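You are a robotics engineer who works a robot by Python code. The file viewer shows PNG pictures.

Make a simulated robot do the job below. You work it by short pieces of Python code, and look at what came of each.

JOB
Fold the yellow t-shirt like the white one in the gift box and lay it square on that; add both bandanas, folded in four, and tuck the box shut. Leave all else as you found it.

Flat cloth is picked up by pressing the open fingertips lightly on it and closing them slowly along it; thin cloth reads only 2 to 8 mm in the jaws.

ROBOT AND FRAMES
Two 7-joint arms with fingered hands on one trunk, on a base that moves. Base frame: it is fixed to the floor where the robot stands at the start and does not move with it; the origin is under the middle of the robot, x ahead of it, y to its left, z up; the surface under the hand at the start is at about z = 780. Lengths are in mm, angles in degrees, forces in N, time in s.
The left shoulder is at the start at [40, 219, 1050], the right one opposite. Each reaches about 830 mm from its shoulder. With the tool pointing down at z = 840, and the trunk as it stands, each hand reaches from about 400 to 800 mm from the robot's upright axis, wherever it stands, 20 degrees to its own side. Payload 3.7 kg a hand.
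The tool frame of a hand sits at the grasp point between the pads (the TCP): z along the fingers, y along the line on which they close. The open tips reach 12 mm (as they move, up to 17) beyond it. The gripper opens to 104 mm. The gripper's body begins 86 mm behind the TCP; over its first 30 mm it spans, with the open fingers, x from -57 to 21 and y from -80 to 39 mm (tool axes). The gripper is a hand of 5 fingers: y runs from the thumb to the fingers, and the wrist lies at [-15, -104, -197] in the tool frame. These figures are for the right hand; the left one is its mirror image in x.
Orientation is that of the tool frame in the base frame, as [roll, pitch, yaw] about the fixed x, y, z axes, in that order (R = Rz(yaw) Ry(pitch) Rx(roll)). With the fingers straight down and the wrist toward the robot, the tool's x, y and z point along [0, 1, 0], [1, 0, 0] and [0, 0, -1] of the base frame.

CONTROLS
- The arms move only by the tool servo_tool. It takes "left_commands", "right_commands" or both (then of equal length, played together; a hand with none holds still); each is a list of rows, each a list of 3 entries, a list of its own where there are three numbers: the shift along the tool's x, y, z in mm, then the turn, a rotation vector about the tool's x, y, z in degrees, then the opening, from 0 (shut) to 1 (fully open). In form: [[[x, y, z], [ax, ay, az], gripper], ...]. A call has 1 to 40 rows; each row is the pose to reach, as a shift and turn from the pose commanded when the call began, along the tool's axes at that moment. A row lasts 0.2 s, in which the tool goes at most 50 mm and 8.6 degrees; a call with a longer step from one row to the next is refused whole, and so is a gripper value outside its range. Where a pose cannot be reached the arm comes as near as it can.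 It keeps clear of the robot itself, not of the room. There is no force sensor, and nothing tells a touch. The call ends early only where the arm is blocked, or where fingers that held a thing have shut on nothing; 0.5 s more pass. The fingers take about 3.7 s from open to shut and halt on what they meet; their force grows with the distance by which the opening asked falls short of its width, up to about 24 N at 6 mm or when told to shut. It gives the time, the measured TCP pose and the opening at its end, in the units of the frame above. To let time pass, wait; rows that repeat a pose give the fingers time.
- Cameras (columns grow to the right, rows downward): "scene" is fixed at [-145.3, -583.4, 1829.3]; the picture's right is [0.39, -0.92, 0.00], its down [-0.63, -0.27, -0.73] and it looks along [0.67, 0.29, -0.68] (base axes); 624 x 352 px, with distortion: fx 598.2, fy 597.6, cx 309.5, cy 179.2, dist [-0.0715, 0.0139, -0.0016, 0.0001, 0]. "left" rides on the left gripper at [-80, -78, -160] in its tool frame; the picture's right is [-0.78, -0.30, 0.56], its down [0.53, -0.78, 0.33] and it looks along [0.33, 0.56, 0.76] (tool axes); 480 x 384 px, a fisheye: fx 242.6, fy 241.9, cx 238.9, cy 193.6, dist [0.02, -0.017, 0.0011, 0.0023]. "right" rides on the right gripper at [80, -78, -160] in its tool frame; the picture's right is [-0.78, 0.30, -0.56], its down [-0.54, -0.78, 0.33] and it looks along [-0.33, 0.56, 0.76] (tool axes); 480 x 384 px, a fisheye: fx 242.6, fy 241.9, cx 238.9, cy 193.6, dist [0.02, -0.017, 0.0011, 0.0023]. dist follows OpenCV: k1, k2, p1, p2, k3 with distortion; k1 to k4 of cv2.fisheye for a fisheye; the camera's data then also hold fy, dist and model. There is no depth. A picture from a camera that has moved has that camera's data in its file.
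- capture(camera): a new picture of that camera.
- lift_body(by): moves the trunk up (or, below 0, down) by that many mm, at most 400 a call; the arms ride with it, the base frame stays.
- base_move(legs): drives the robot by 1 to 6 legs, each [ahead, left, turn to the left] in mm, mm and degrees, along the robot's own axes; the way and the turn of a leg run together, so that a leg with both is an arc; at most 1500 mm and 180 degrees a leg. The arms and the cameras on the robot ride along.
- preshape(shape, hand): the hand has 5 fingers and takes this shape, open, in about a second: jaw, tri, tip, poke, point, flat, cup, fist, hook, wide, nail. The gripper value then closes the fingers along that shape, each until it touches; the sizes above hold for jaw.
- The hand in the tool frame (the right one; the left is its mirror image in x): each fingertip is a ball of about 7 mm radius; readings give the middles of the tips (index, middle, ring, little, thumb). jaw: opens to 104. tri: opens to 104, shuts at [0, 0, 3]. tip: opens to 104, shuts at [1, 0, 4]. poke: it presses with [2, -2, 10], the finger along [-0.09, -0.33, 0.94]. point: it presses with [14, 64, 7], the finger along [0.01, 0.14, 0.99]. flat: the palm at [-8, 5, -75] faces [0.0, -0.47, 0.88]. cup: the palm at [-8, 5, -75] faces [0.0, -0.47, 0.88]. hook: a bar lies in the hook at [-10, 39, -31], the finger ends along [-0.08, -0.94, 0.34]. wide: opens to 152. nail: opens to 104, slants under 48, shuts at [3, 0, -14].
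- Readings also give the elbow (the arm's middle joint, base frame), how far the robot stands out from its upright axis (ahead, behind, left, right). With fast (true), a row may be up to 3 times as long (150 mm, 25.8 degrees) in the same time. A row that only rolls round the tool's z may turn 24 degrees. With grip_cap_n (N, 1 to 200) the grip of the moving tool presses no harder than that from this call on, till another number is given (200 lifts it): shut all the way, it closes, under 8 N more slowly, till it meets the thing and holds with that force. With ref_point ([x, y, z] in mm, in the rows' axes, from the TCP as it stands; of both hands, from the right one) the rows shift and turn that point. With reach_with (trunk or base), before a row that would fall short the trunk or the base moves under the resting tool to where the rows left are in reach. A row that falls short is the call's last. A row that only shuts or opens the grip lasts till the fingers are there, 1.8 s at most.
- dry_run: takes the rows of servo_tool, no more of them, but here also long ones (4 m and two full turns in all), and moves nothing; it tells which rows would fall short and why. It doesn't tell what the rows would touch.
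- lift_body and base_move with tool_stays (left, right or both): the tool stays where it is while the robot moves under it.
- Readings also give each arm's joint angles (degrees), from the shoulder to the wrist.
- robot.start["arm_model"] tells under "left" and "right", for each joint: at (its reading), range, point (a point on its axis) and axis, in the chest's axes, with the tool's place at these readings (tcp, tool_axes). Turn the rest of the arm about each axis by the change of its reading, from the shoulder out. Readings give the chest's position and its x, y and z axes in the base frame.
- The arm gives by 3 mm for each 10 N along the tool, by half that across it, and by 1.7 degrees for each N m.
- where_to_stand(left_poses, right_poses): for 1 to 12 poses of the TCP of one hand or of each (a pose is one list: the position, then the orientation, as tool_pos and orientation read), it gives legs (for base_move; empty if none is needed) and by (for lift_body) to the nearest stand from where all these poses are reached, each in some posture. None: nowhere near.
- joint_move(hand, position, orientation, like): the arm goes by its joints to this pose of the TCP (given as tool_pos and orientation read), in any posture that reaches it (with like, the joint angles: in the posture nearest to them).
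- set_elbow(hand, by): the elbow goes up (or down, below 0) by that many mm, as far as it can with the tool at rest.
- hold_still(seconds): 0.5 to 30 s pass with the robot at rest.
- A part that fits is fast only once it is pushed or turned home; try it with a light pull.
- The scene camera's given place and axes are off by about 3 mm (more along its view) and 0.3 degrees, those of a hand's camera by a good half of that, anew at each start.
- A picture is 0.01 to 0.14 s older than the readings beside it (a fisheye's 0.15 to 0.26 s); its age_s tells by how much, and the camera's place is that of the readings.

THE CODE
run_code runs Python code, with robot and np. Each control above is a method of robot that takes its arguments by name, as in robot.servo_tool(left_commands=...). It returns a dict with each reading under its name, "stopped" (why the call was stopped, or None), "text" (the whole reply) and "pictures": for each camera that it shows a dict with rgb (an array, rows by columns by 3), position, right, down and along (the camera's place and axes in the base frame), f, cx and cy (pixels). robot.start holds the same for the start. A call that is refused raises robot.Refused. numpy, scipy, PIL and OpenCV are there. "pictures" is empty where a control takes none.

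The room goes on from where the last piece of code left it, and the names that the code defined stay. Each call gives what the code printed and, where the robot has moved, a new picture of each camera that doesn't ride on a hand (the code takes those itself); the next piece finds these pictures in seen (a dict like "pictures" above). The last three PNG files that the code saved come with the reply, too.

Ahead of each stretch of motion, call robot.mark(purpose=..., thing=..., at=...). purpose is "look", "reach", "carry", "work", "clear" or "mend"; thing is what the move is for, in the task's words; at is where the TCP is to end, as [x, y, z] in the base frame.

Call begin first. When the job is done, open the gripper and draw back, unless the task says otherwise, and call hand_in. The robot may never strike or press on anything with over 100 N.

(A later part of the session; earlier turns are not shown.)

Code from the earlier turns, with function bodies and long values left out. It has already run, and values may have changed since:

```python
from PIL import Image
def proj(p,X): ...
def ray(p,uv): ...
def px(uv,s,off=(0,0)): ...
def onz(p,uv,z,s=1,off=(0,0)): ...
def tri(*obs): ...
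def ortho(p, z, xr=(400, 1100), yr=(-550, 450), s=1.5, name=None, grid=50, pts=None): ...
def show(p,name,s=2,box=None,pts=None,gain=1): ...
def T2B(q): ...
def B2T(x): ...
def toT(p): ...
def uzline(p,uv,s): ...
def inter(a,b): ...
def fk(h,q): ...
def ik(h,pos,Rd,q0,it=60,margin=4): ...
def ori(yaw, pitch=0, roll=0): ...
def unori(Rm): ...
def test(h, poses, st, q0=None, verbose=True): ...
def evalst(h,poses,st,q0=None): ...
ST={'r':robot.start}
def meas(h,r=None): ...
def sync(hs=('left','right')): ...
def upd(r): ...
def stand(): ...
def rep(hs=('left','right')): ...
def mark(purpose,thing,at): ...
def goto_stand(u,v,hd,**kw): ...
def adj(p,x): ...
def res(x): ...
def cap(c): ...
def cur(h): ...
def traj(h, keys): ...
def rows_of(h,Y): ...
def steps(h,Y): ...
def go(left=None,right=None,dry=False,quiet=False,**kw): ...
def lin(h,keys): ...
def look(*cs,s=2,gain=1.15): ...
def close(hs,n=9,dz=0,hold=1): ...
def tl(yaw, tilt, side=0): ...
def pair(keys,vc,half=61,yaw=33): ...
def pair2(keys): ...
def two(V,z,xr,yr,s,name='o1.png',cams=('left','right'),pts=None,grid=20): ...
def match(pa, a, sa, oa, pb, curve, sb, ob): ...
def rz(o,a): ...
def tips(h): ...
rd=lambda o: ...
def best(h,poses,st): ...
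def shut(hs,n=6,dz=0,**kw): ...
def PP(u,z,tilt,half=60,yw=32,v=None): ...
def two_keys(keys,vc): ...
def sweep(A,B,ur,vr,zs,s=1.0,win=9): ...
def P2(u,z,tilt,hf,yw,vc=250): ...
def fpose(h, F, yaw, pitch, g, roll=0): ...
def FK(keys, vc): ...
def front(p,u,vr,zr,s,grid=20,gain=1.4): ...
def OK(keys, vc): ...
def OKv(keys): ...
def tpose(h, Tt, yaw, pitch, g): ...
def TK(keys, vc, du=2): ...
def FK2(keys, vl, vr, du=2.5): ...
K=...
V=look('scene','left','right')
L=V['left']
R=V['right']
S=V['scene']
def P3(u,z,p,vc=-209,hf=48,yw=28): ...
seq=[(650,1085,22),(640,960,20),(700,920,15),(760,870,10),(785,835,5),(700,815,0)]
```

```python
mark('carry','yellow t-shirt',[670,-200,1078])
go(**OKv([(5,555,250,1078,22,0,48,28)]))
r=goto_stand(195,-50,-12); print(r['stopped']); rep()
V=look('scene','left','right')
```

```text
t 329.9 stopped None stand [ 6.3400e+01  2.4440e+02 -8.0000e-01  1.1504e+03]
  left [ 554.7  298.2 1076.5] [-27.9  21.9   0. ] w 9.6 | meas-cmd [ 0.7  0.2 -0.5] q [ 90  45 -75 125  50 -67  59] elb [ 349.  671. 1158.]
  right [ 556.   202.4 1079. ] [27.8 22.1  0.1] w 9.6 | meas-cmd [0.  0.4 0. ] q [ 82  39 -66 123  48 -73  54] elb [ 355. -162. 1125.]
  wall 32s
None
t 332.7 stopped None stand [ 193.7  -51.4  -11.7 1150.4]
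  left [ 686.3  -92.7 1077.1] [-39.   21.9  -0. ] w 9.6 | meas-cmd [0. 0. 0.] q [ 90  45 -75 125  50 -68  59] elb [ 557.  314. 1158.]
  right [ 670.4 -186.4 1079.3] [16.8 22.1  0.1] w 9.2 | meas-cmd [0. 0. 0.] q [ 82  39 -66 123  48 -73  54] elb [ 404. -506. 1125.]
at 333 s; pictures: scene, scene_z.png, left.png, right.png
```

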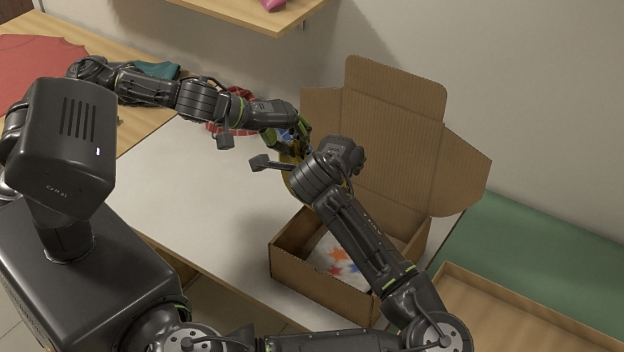

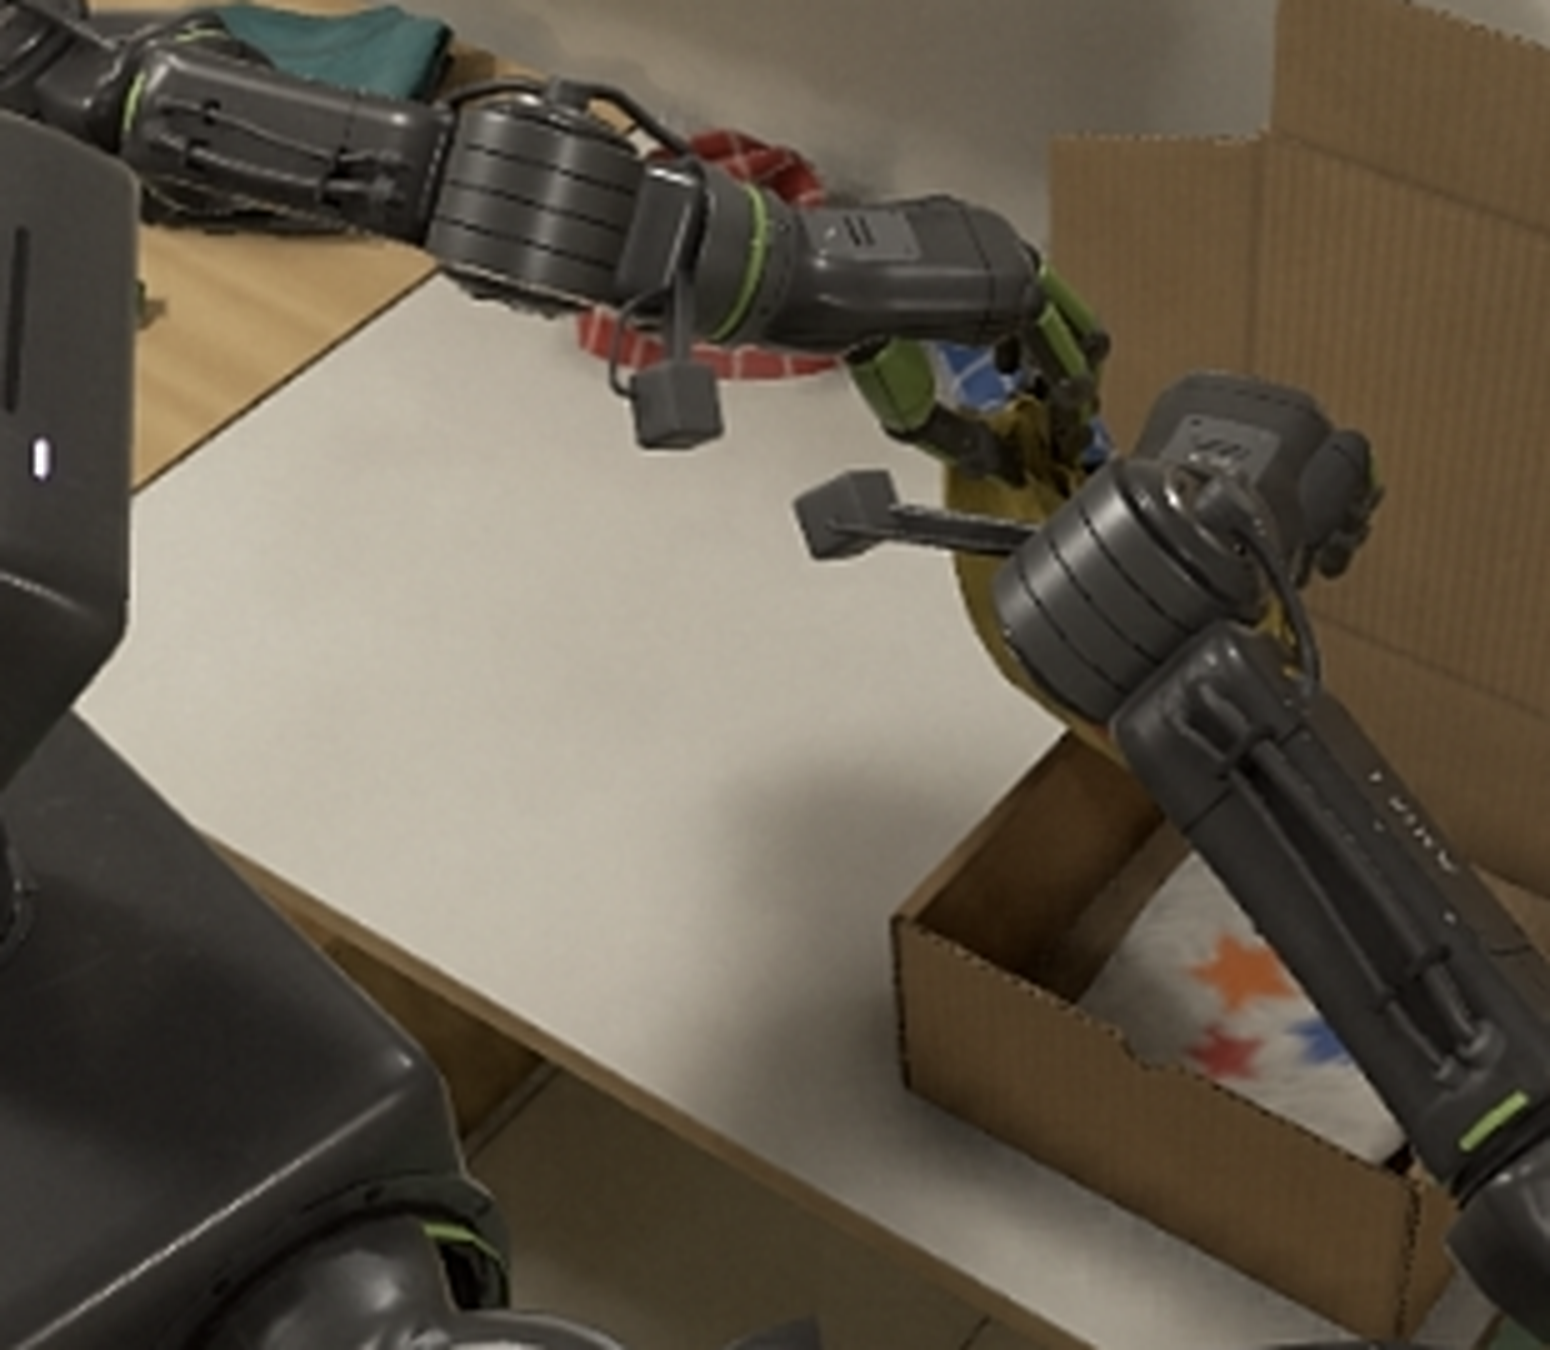

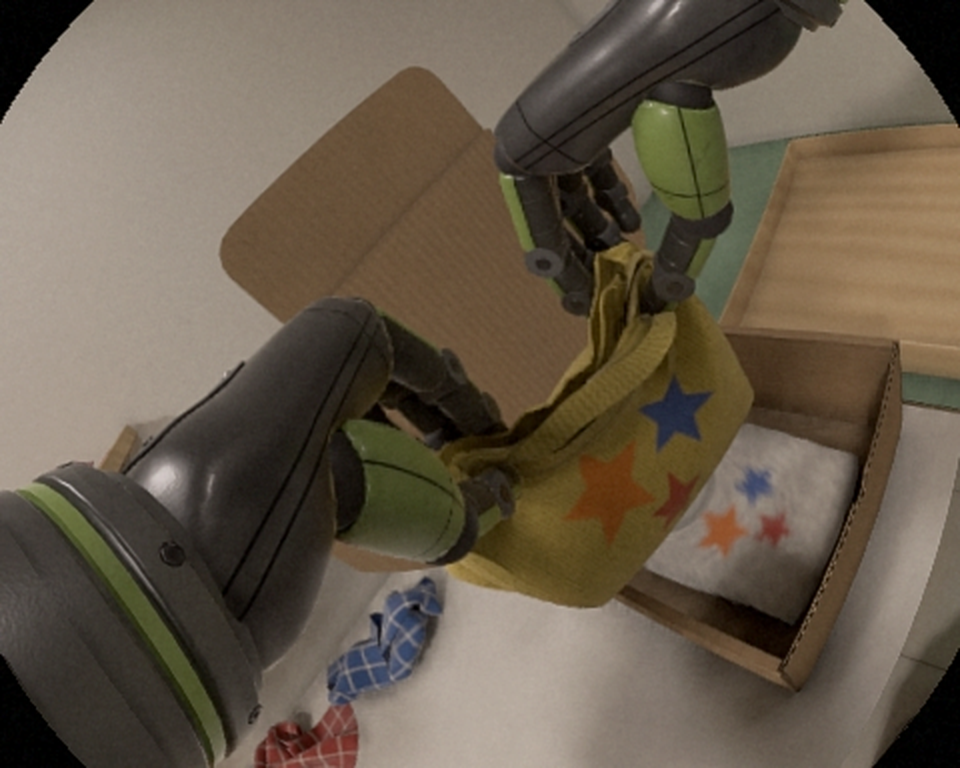

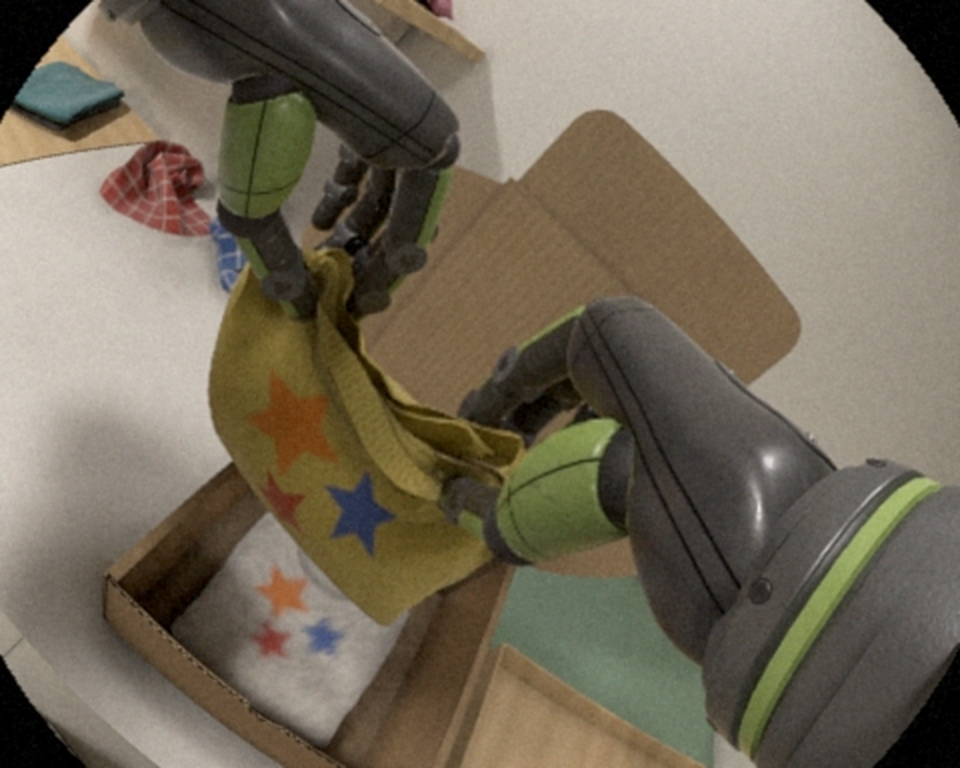

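```python
L=V['left'];R=V['right'];S=V['scene']
two(V,798,(560,880),(-360,-60),2.6,grid=20,name='a.png')
two(V,893,(560,880),(-360,-60),2.6,grid=20,name='b.png')
print('white orange',tri((L,(722,531),2),(R,(283,592),2)),'blue',tri((L,(755,483),2),(R,(323,637),2)),'red',tri((L,(773,528),2),(R,(270,641),2)))
print('front-left rim',tri((L,(797,688),2),(R,(104,578),2)))
print('yellow orange',tri((L,(610,492),2),(R,(292,424),2)),'blue',tri((L,(677,411),2),(R,(360,514),2)),'red',tri((L,(679,500),2),(R,(281,499),2)))
print('bottom R',tri((L,(753,400),2),(R,(385,624),2)))
c0=np.mean([meas('left')[0],meas('right')[0]],0);print(c0)
```

```text
white orange (array([ 707.7, -177.1,  821.8]), [2.1, 2.1]) blue (array([ 697.5, -225.2,  824.6]), [1.9, 1.9]) red (array([ 665.4, -192.8,  822.9]), [1.5, 1.5])
front-left rim (array([581.2, -86.7, 912.9]), [7.2, 7.2])
yellow orange (array([ 666.2, -116.8, 1033.5]), [1.7, 1.7]) blue (array([ 660.9, -166.6, 1026. ]), [1.7, 1.7]) red (array([ 654.7, -134.7,  999.6]), [2.6, 2.6])
bottom R (array([ 664.1, -223.3,  957.2]), [3.1, 3.1])
[ 678.334211   -139.51967851 1078.2       ]
at 333 s; pictures: a.png, b.png
```

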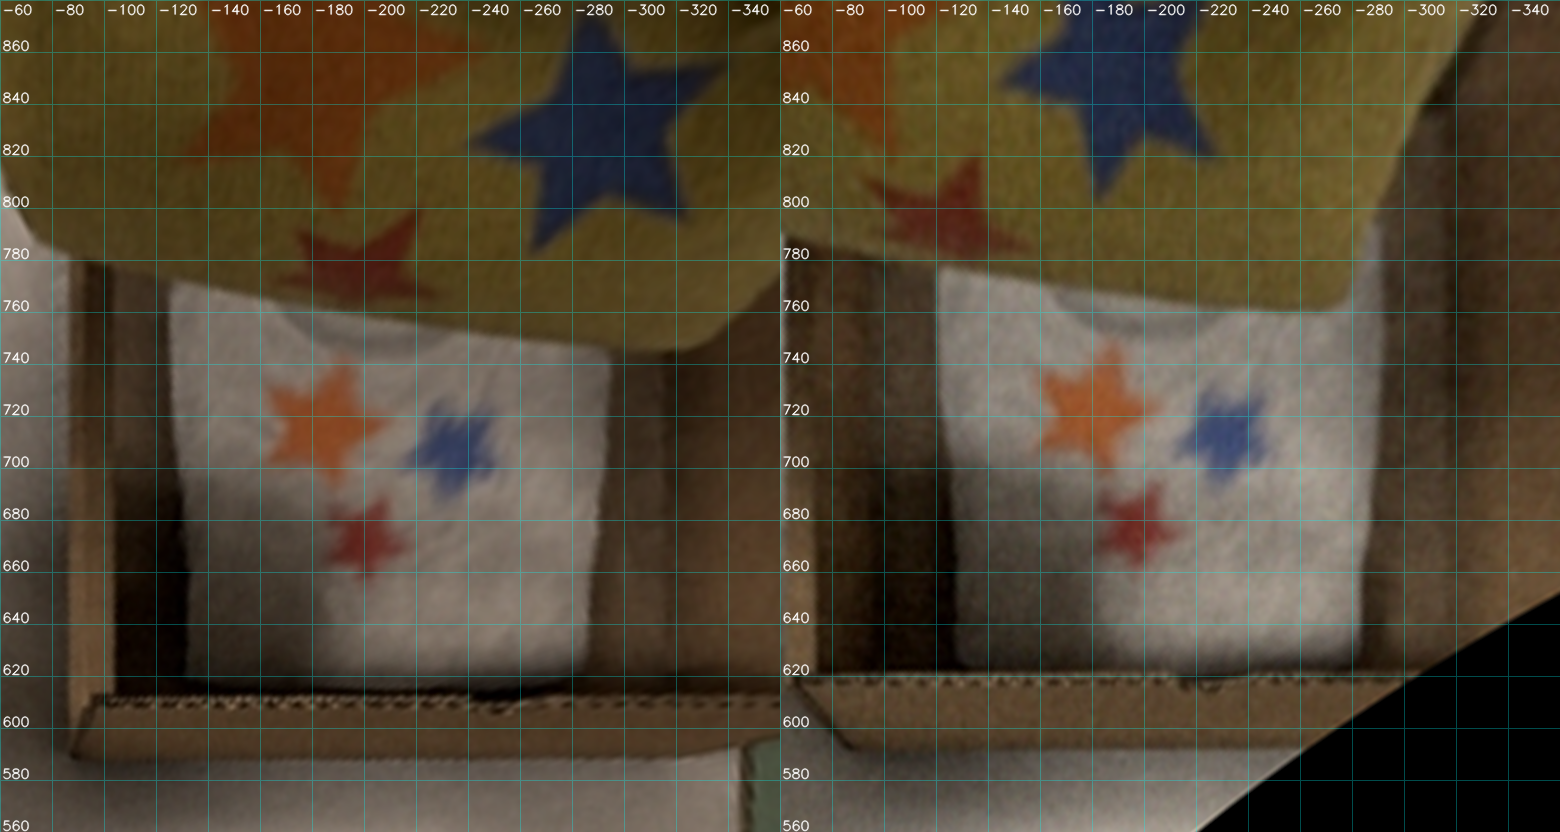

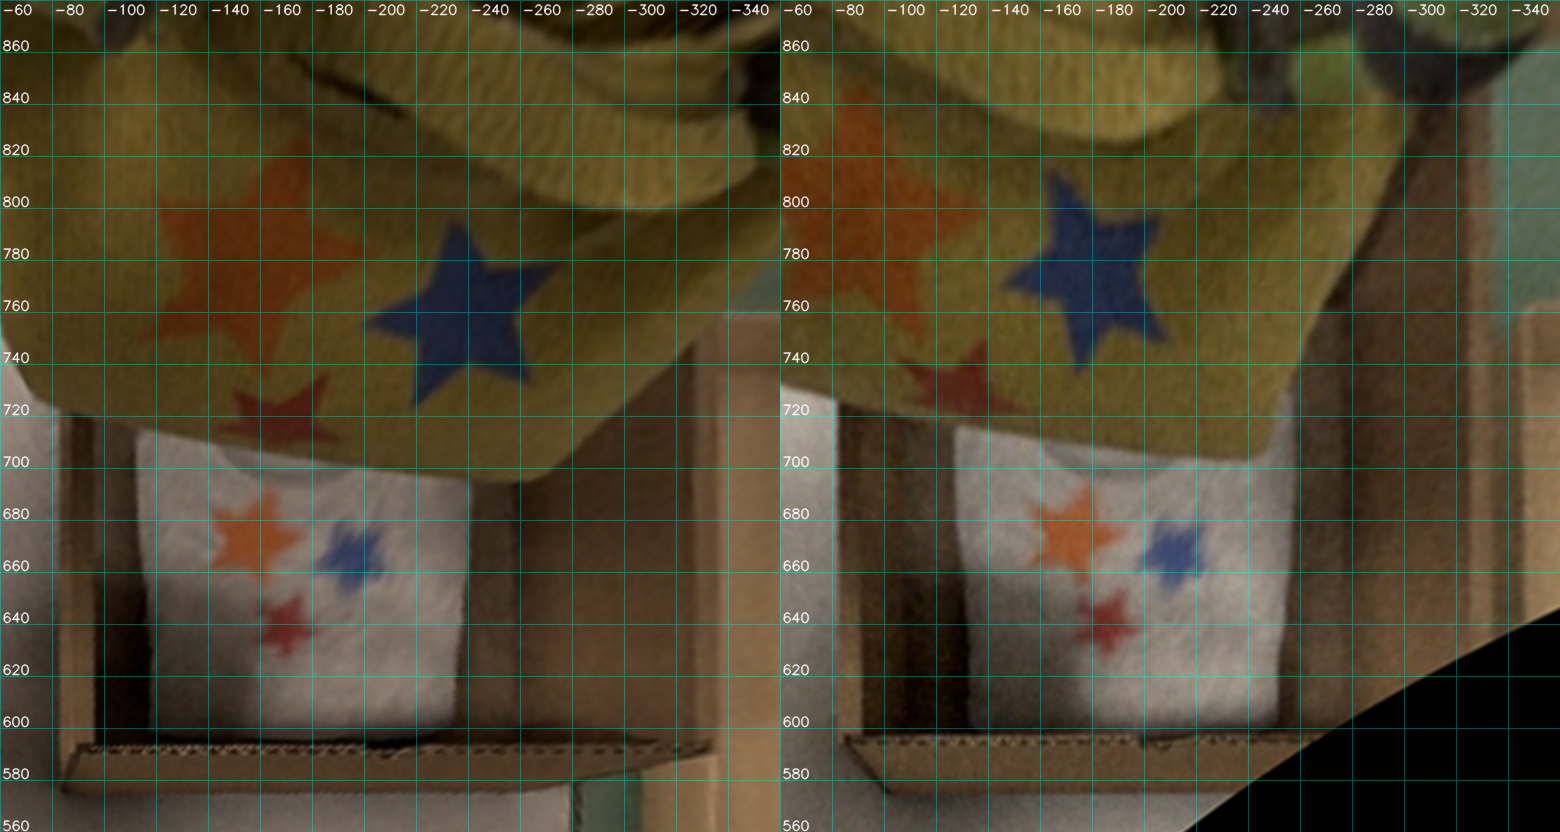

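```python
mark('carry','yellow t-shirt',[636,-248,965])
go(**OKv([(5,655,-198,1062,21,0,49,28),(9,646,-200,1005,20,0,49,28),(12,636,-200,964,19,0,49,28)]))
V=look('scene','left','right')
L=V['left'];R=V['right'];S=V['scene']
two(V,803,(560,760),(-340,-80),3,grid=20,name='a.png');print(L['position'],R['position'])
Image.fromarray(np.hstack([front(V[c],630,(-330,-80),(780,1000),3) for c in ('left','right')])).save('b.png')
```

```text
t 336.3 stopped None stand [ 193.7  -51.4  -11.7 1151.3]
  left [ 635.2 -151.7  962.7] [-28.   18.9   0. ] w 9.6 | meas-cmd [ 0.2 -0.7 -0.3] q [ 81  26 -89 127  26 -86  85] elb [ 589.  218. 1108.]
  right [ 636.8 -249.1  965. ] [28.  19.1  0.3] w 9.2 | meas-cmd [-0.2 -0.1  0. ] q [ 65  57 -68 125  52 -48  34] elb [ 308. -558. 1079.]
  wall 54s
[ 486.63601708 -163.45469366 1088.4       ] [ 488.06385771 -238.65370476 1091.5       ]
at 336 s; pictures: scene, right.png, a.png, b.png
```

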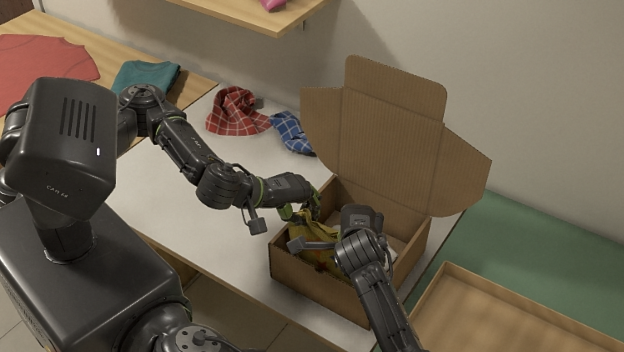

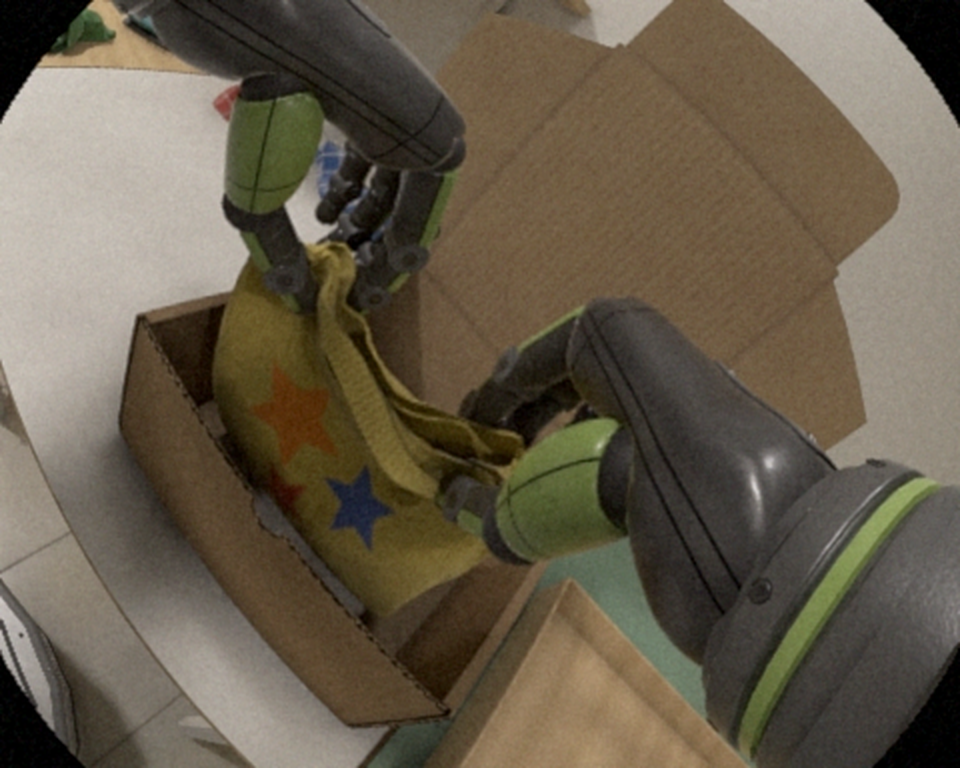

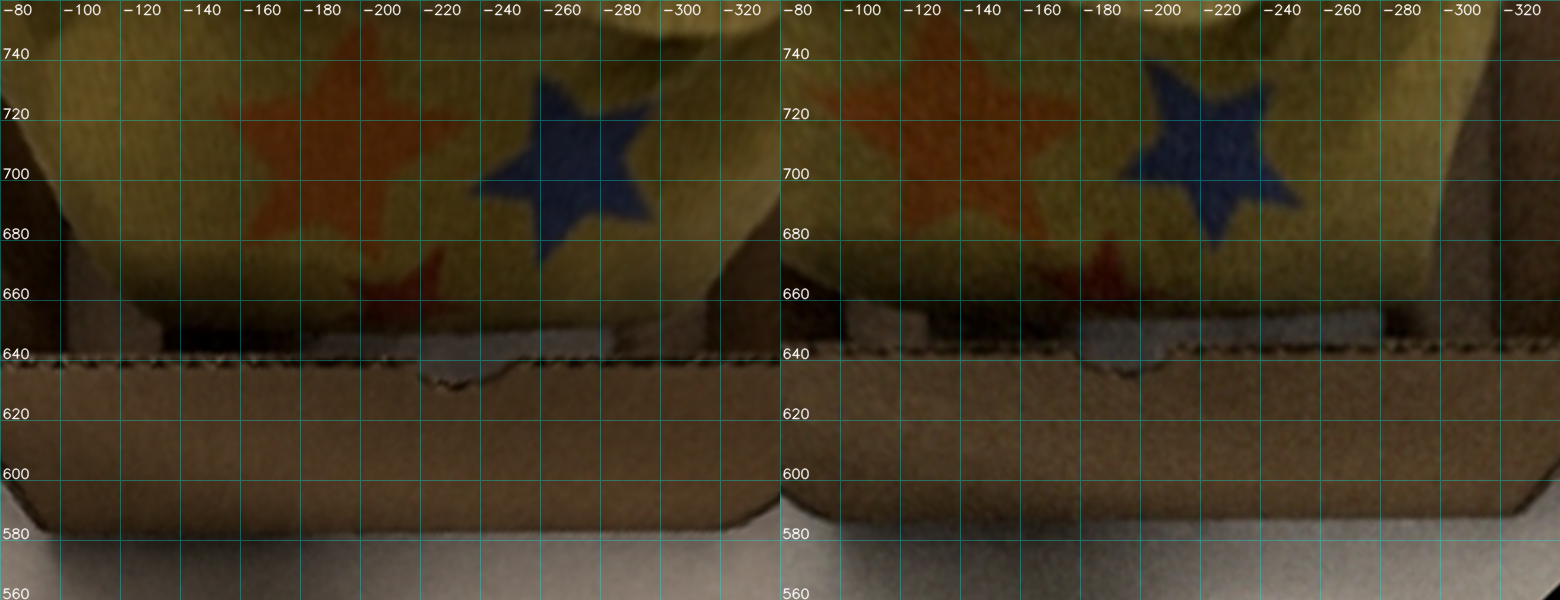

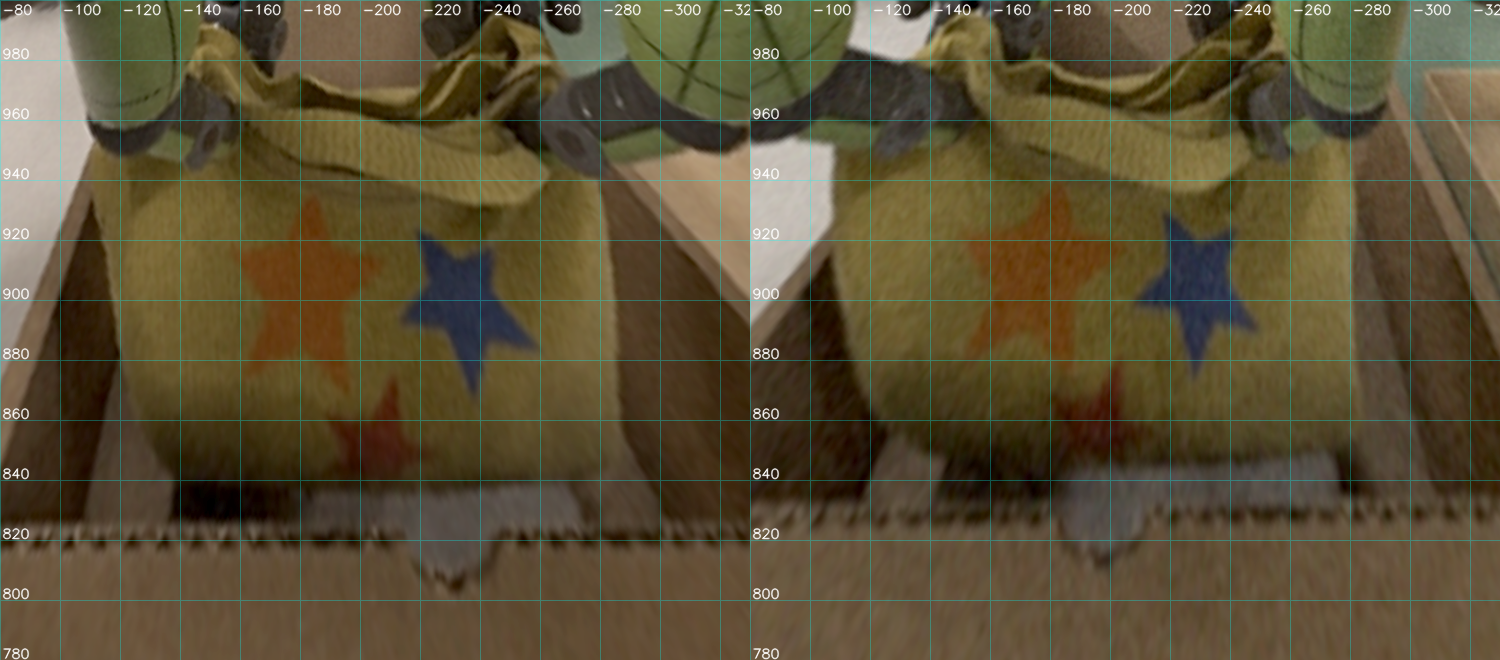

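```python
mark('carry','yellow t-shirt',[735,-258,872])
go(**OKv([(2,629,-204,947,18,0,49,28),(4,650,-205,932,16,0,49,29),(7,697,-208,906,12,0,49,30),(10,733,-210,872,8,0,50,31)]))
V=look('scene','left','right')
L=V['left'];R=V['right'];S=V['scene']
two(V,825,(560,820),(-340,-80),3,grid=20,name='a.png');print(L['position'],R['position'])
```

```text
t 338.9 stopped None stand [ 193.7  -51.4  -11.7 1150.5]
  left [ 732.6 -159.9  870.8] [-30.9   8.   -0.1] w 9.2 | meas-cmd [ 0.6  0.1 -0.2] q [ 77  25 -92  98  36 -62  68] elb [ 586.  210. 1085.]
  right [ 733.8 -259.6  873.4] [30.9  7.9  0.2] w 6.9 | meas-cmd [-0.2  0.4  0.4] q [ 68  40 -76  92  66 -46  10] elb [ 385. -505. 1060.]
  wall 51s
[ 606.20512389 -176.99163193 1018.6       ] [ 607.3511781  -242.98789364 1021.3       ]
at 339 s; pictures: scene, left.png, right.png, a.png
```

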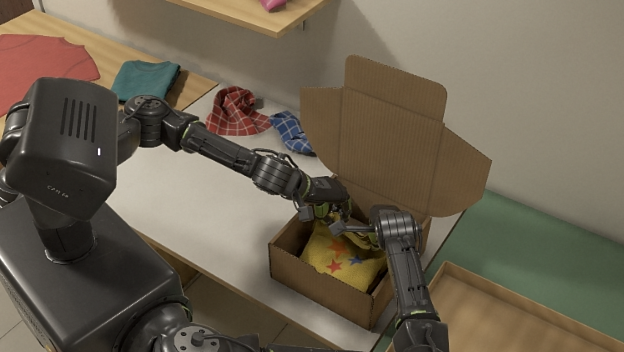

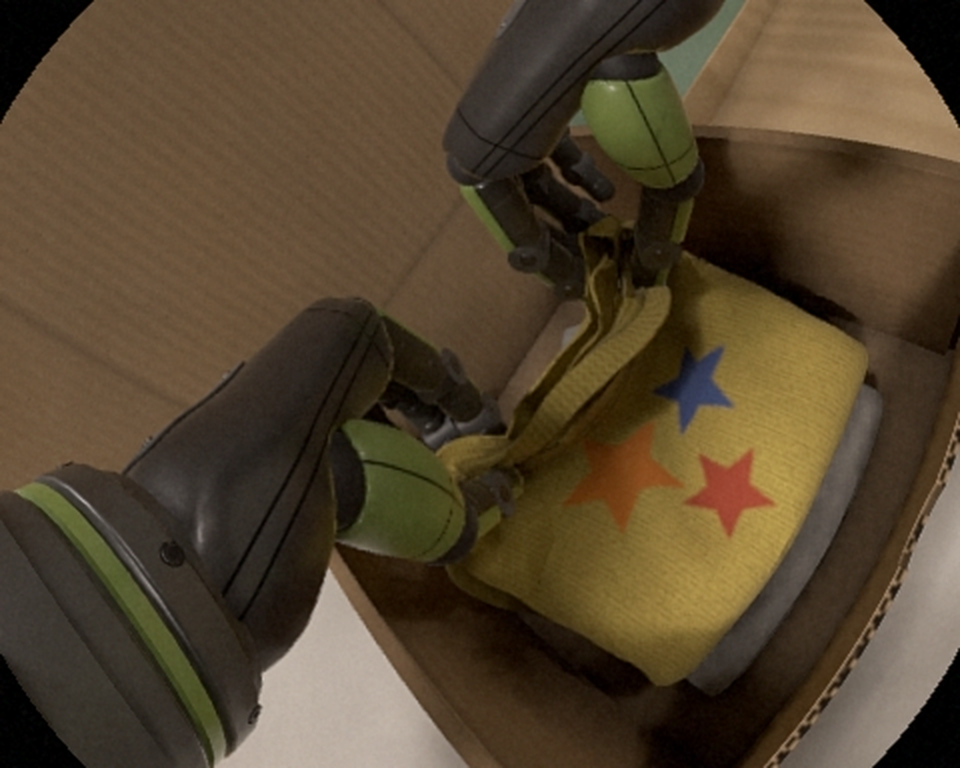

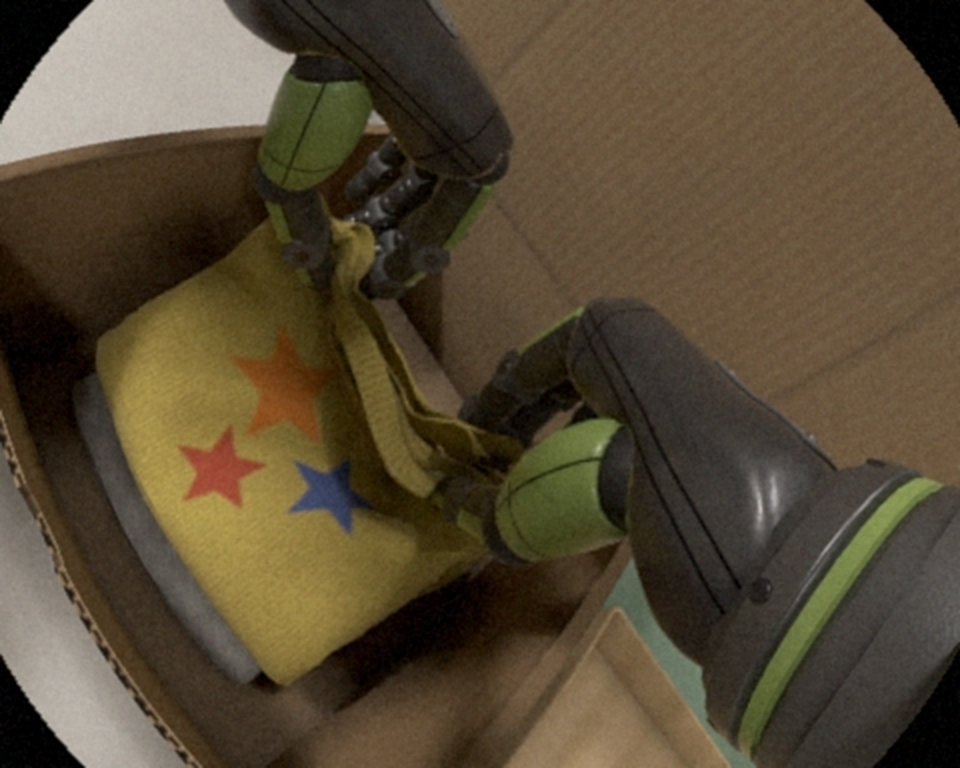

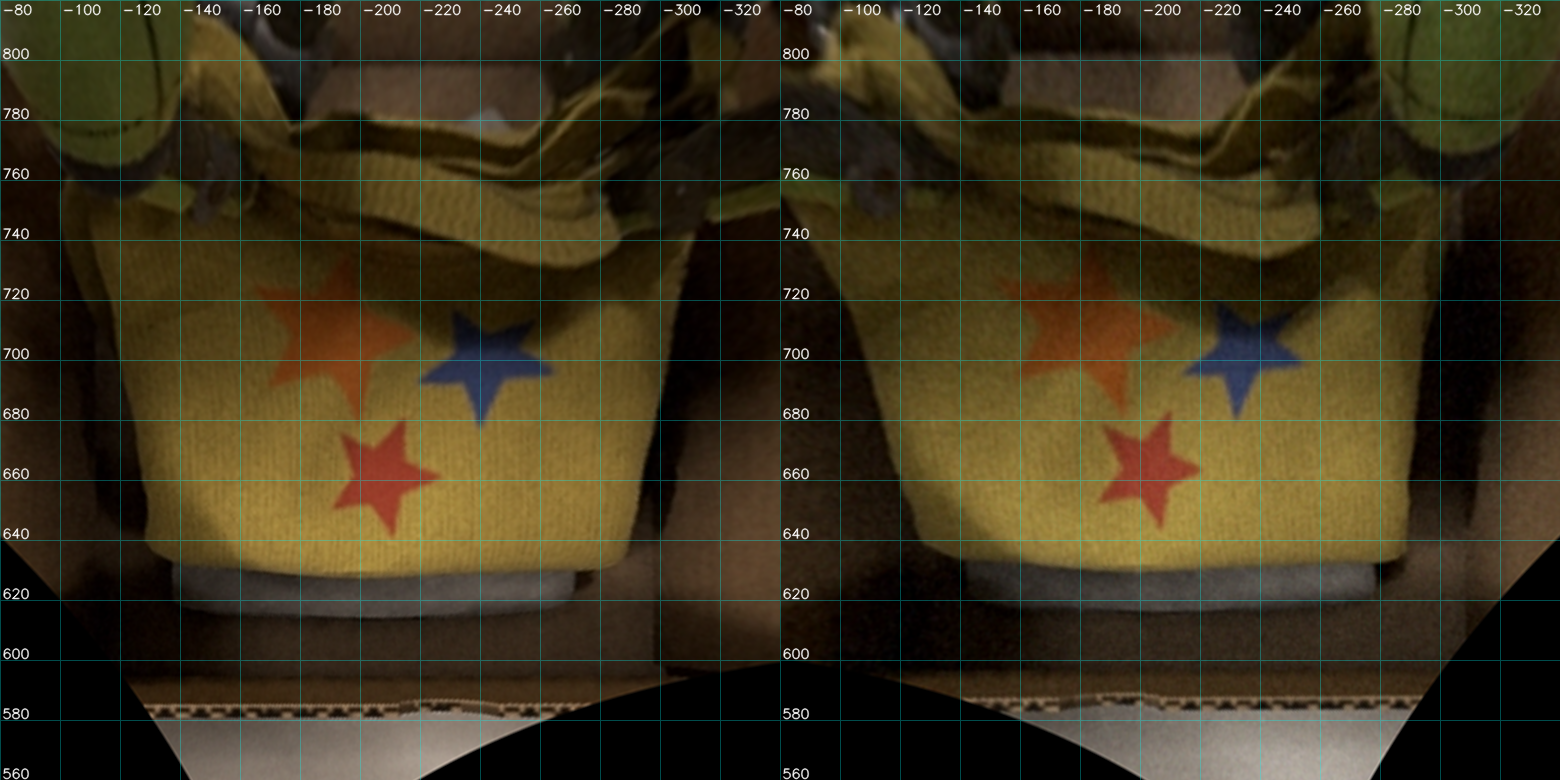

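```python
mark('carry','yellow t-shirt',[745,-260,838])
go(**OKv([(2,738,-210,855,7,0,50,31),(4,744,-210,837,6,0,50,31)]))
V=look('scene','left','right')
L=V['left'];R=V['right'];S=V['scene']
two(V,825,(560,820),(-340,-80),3,grid=20,name='a.png');print(L['position'],R['position'])
```

```text
t 340.3 stopped None stand [ 193.7  -51.4  -11.7 1150.4]
  left [ 743.9 -159.3  835.9] [-30.8   6.2   0.1] w 9.2 | meas-cmd [ 0.9  0.7 -0.1] q [ 75  23 -94  92  36 -58  66] elb [ 585.  202. 1073.]
  right [ 745.6 -259.5  838.6] [30.9  6.3  0.2] w 6.9 | meas-cmd [0.6 0.5 0.6] q [ 66  37 -77  86  66 -44   7] elb [ 395. -491. 1047.]
  wall 34s
[ 621.59938803 -179.93554623  986.        ] [ 622.35132336 -240.51289012  989.4       ]
at 341 s; pictures: scene, left.png, right.png, a.png
```

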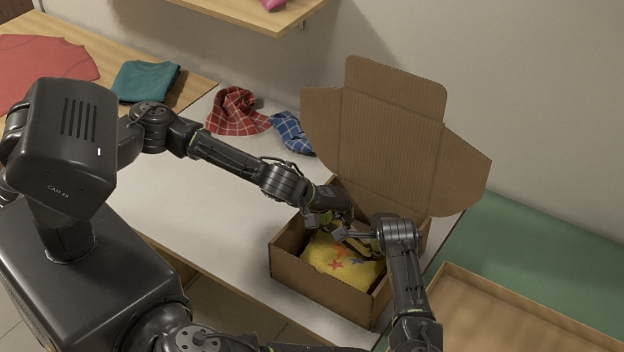

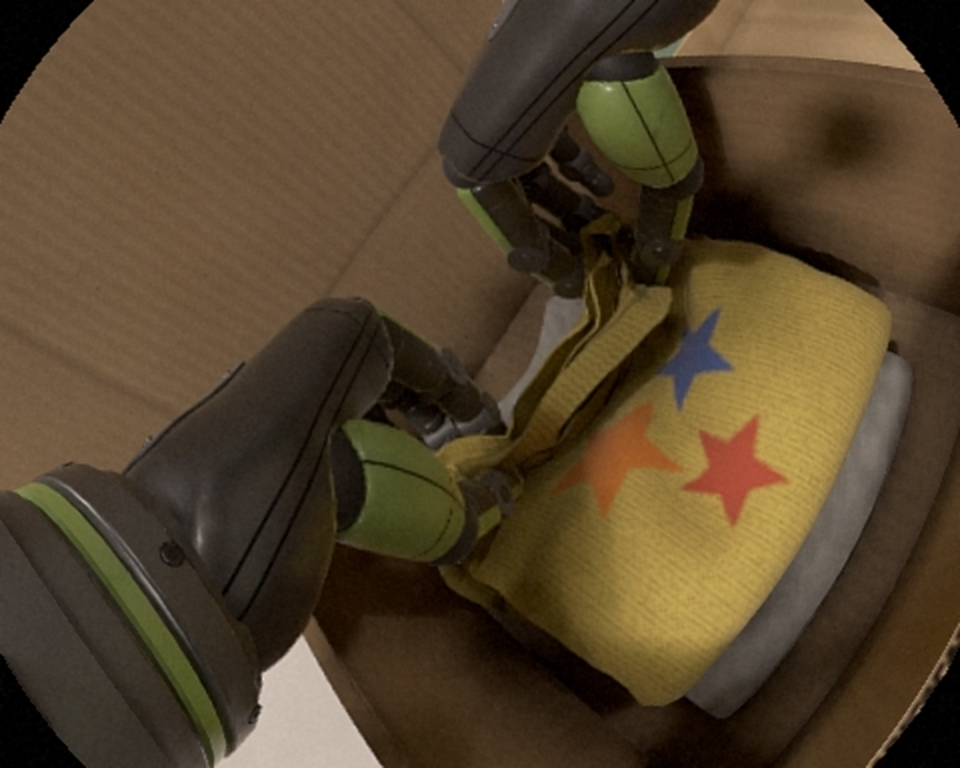

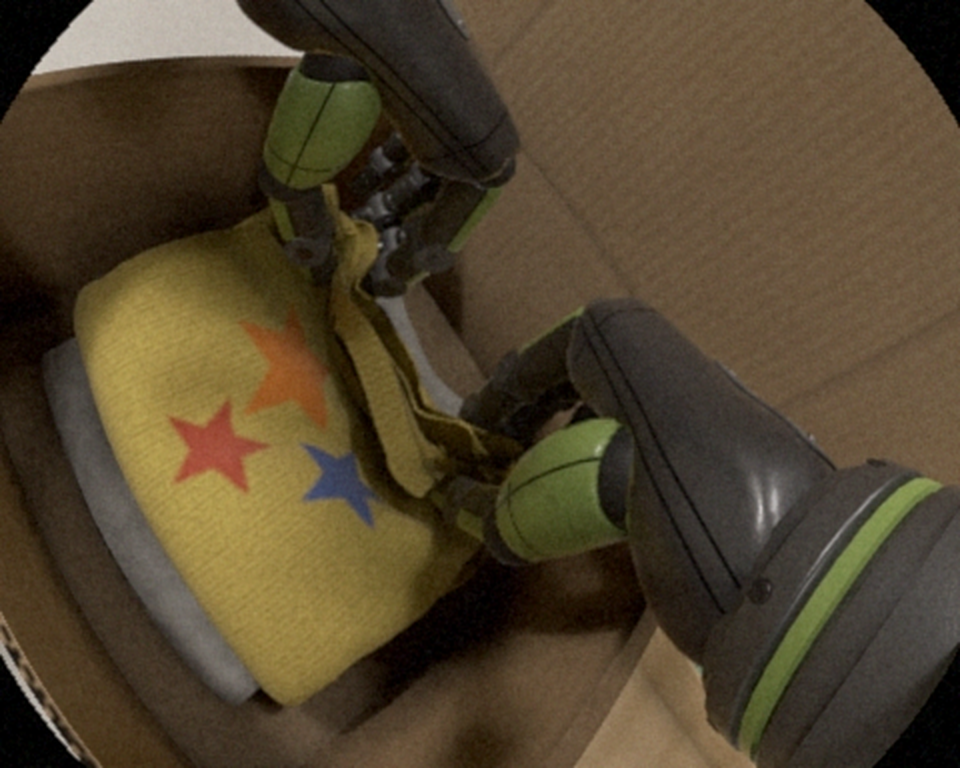

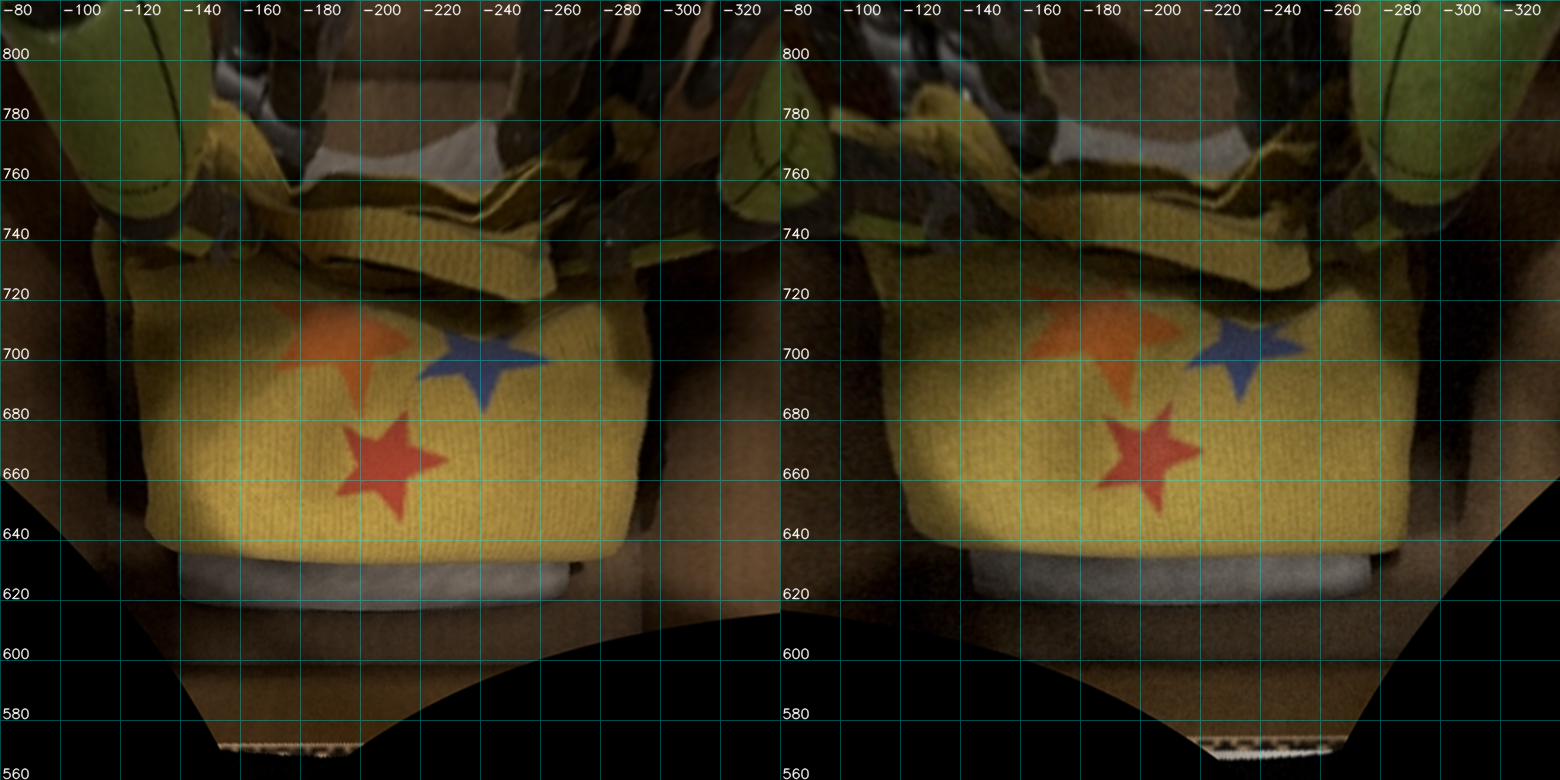

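```python
mark('clear','yellow t-shirt',[782,-262,872])
go(**OKv([(3,757,-210,837,7,.25,50,31),(6,775,-210,840,11,.38,51,31),(9,783,-210,872,15,.38,51,31)]))
V=look('scene','left','right')
L=V['left'];R=V['right'];S=V['scene']
two(V,820,(600,860),(-340,-80),3,grid=20,name='a.png');print(L['position'],R['position'])
```

```text
t 344.2 stopped None stand [ 193.7  -51.4  -11.7 1150.3]
  left [ 782.3 -159.   870.6] [-30.8  14.9   0. ] w 40.3 | meas-cmd [ 0.3 -0.  -0.4] q [ 75  25 -91  92  29 -54  67] elb [ 584.  214. 1076.]
  right [ 784.3 -261.2  873.4] [31.  14.9  0.2] w 38.6 | meas-cmd [ 0.3 -0.2  0.4] q [ 67  36 -74  81  71 -37   1] elb [ 400. -488. 1051.]
  wall 44s
[ 641.44168822 -167.91834509 1005.3       ] [ 643.15512335 -253.43813309 1008.6       ]
at 344 s; pictures: scene, left.png, right.png, a.png
```

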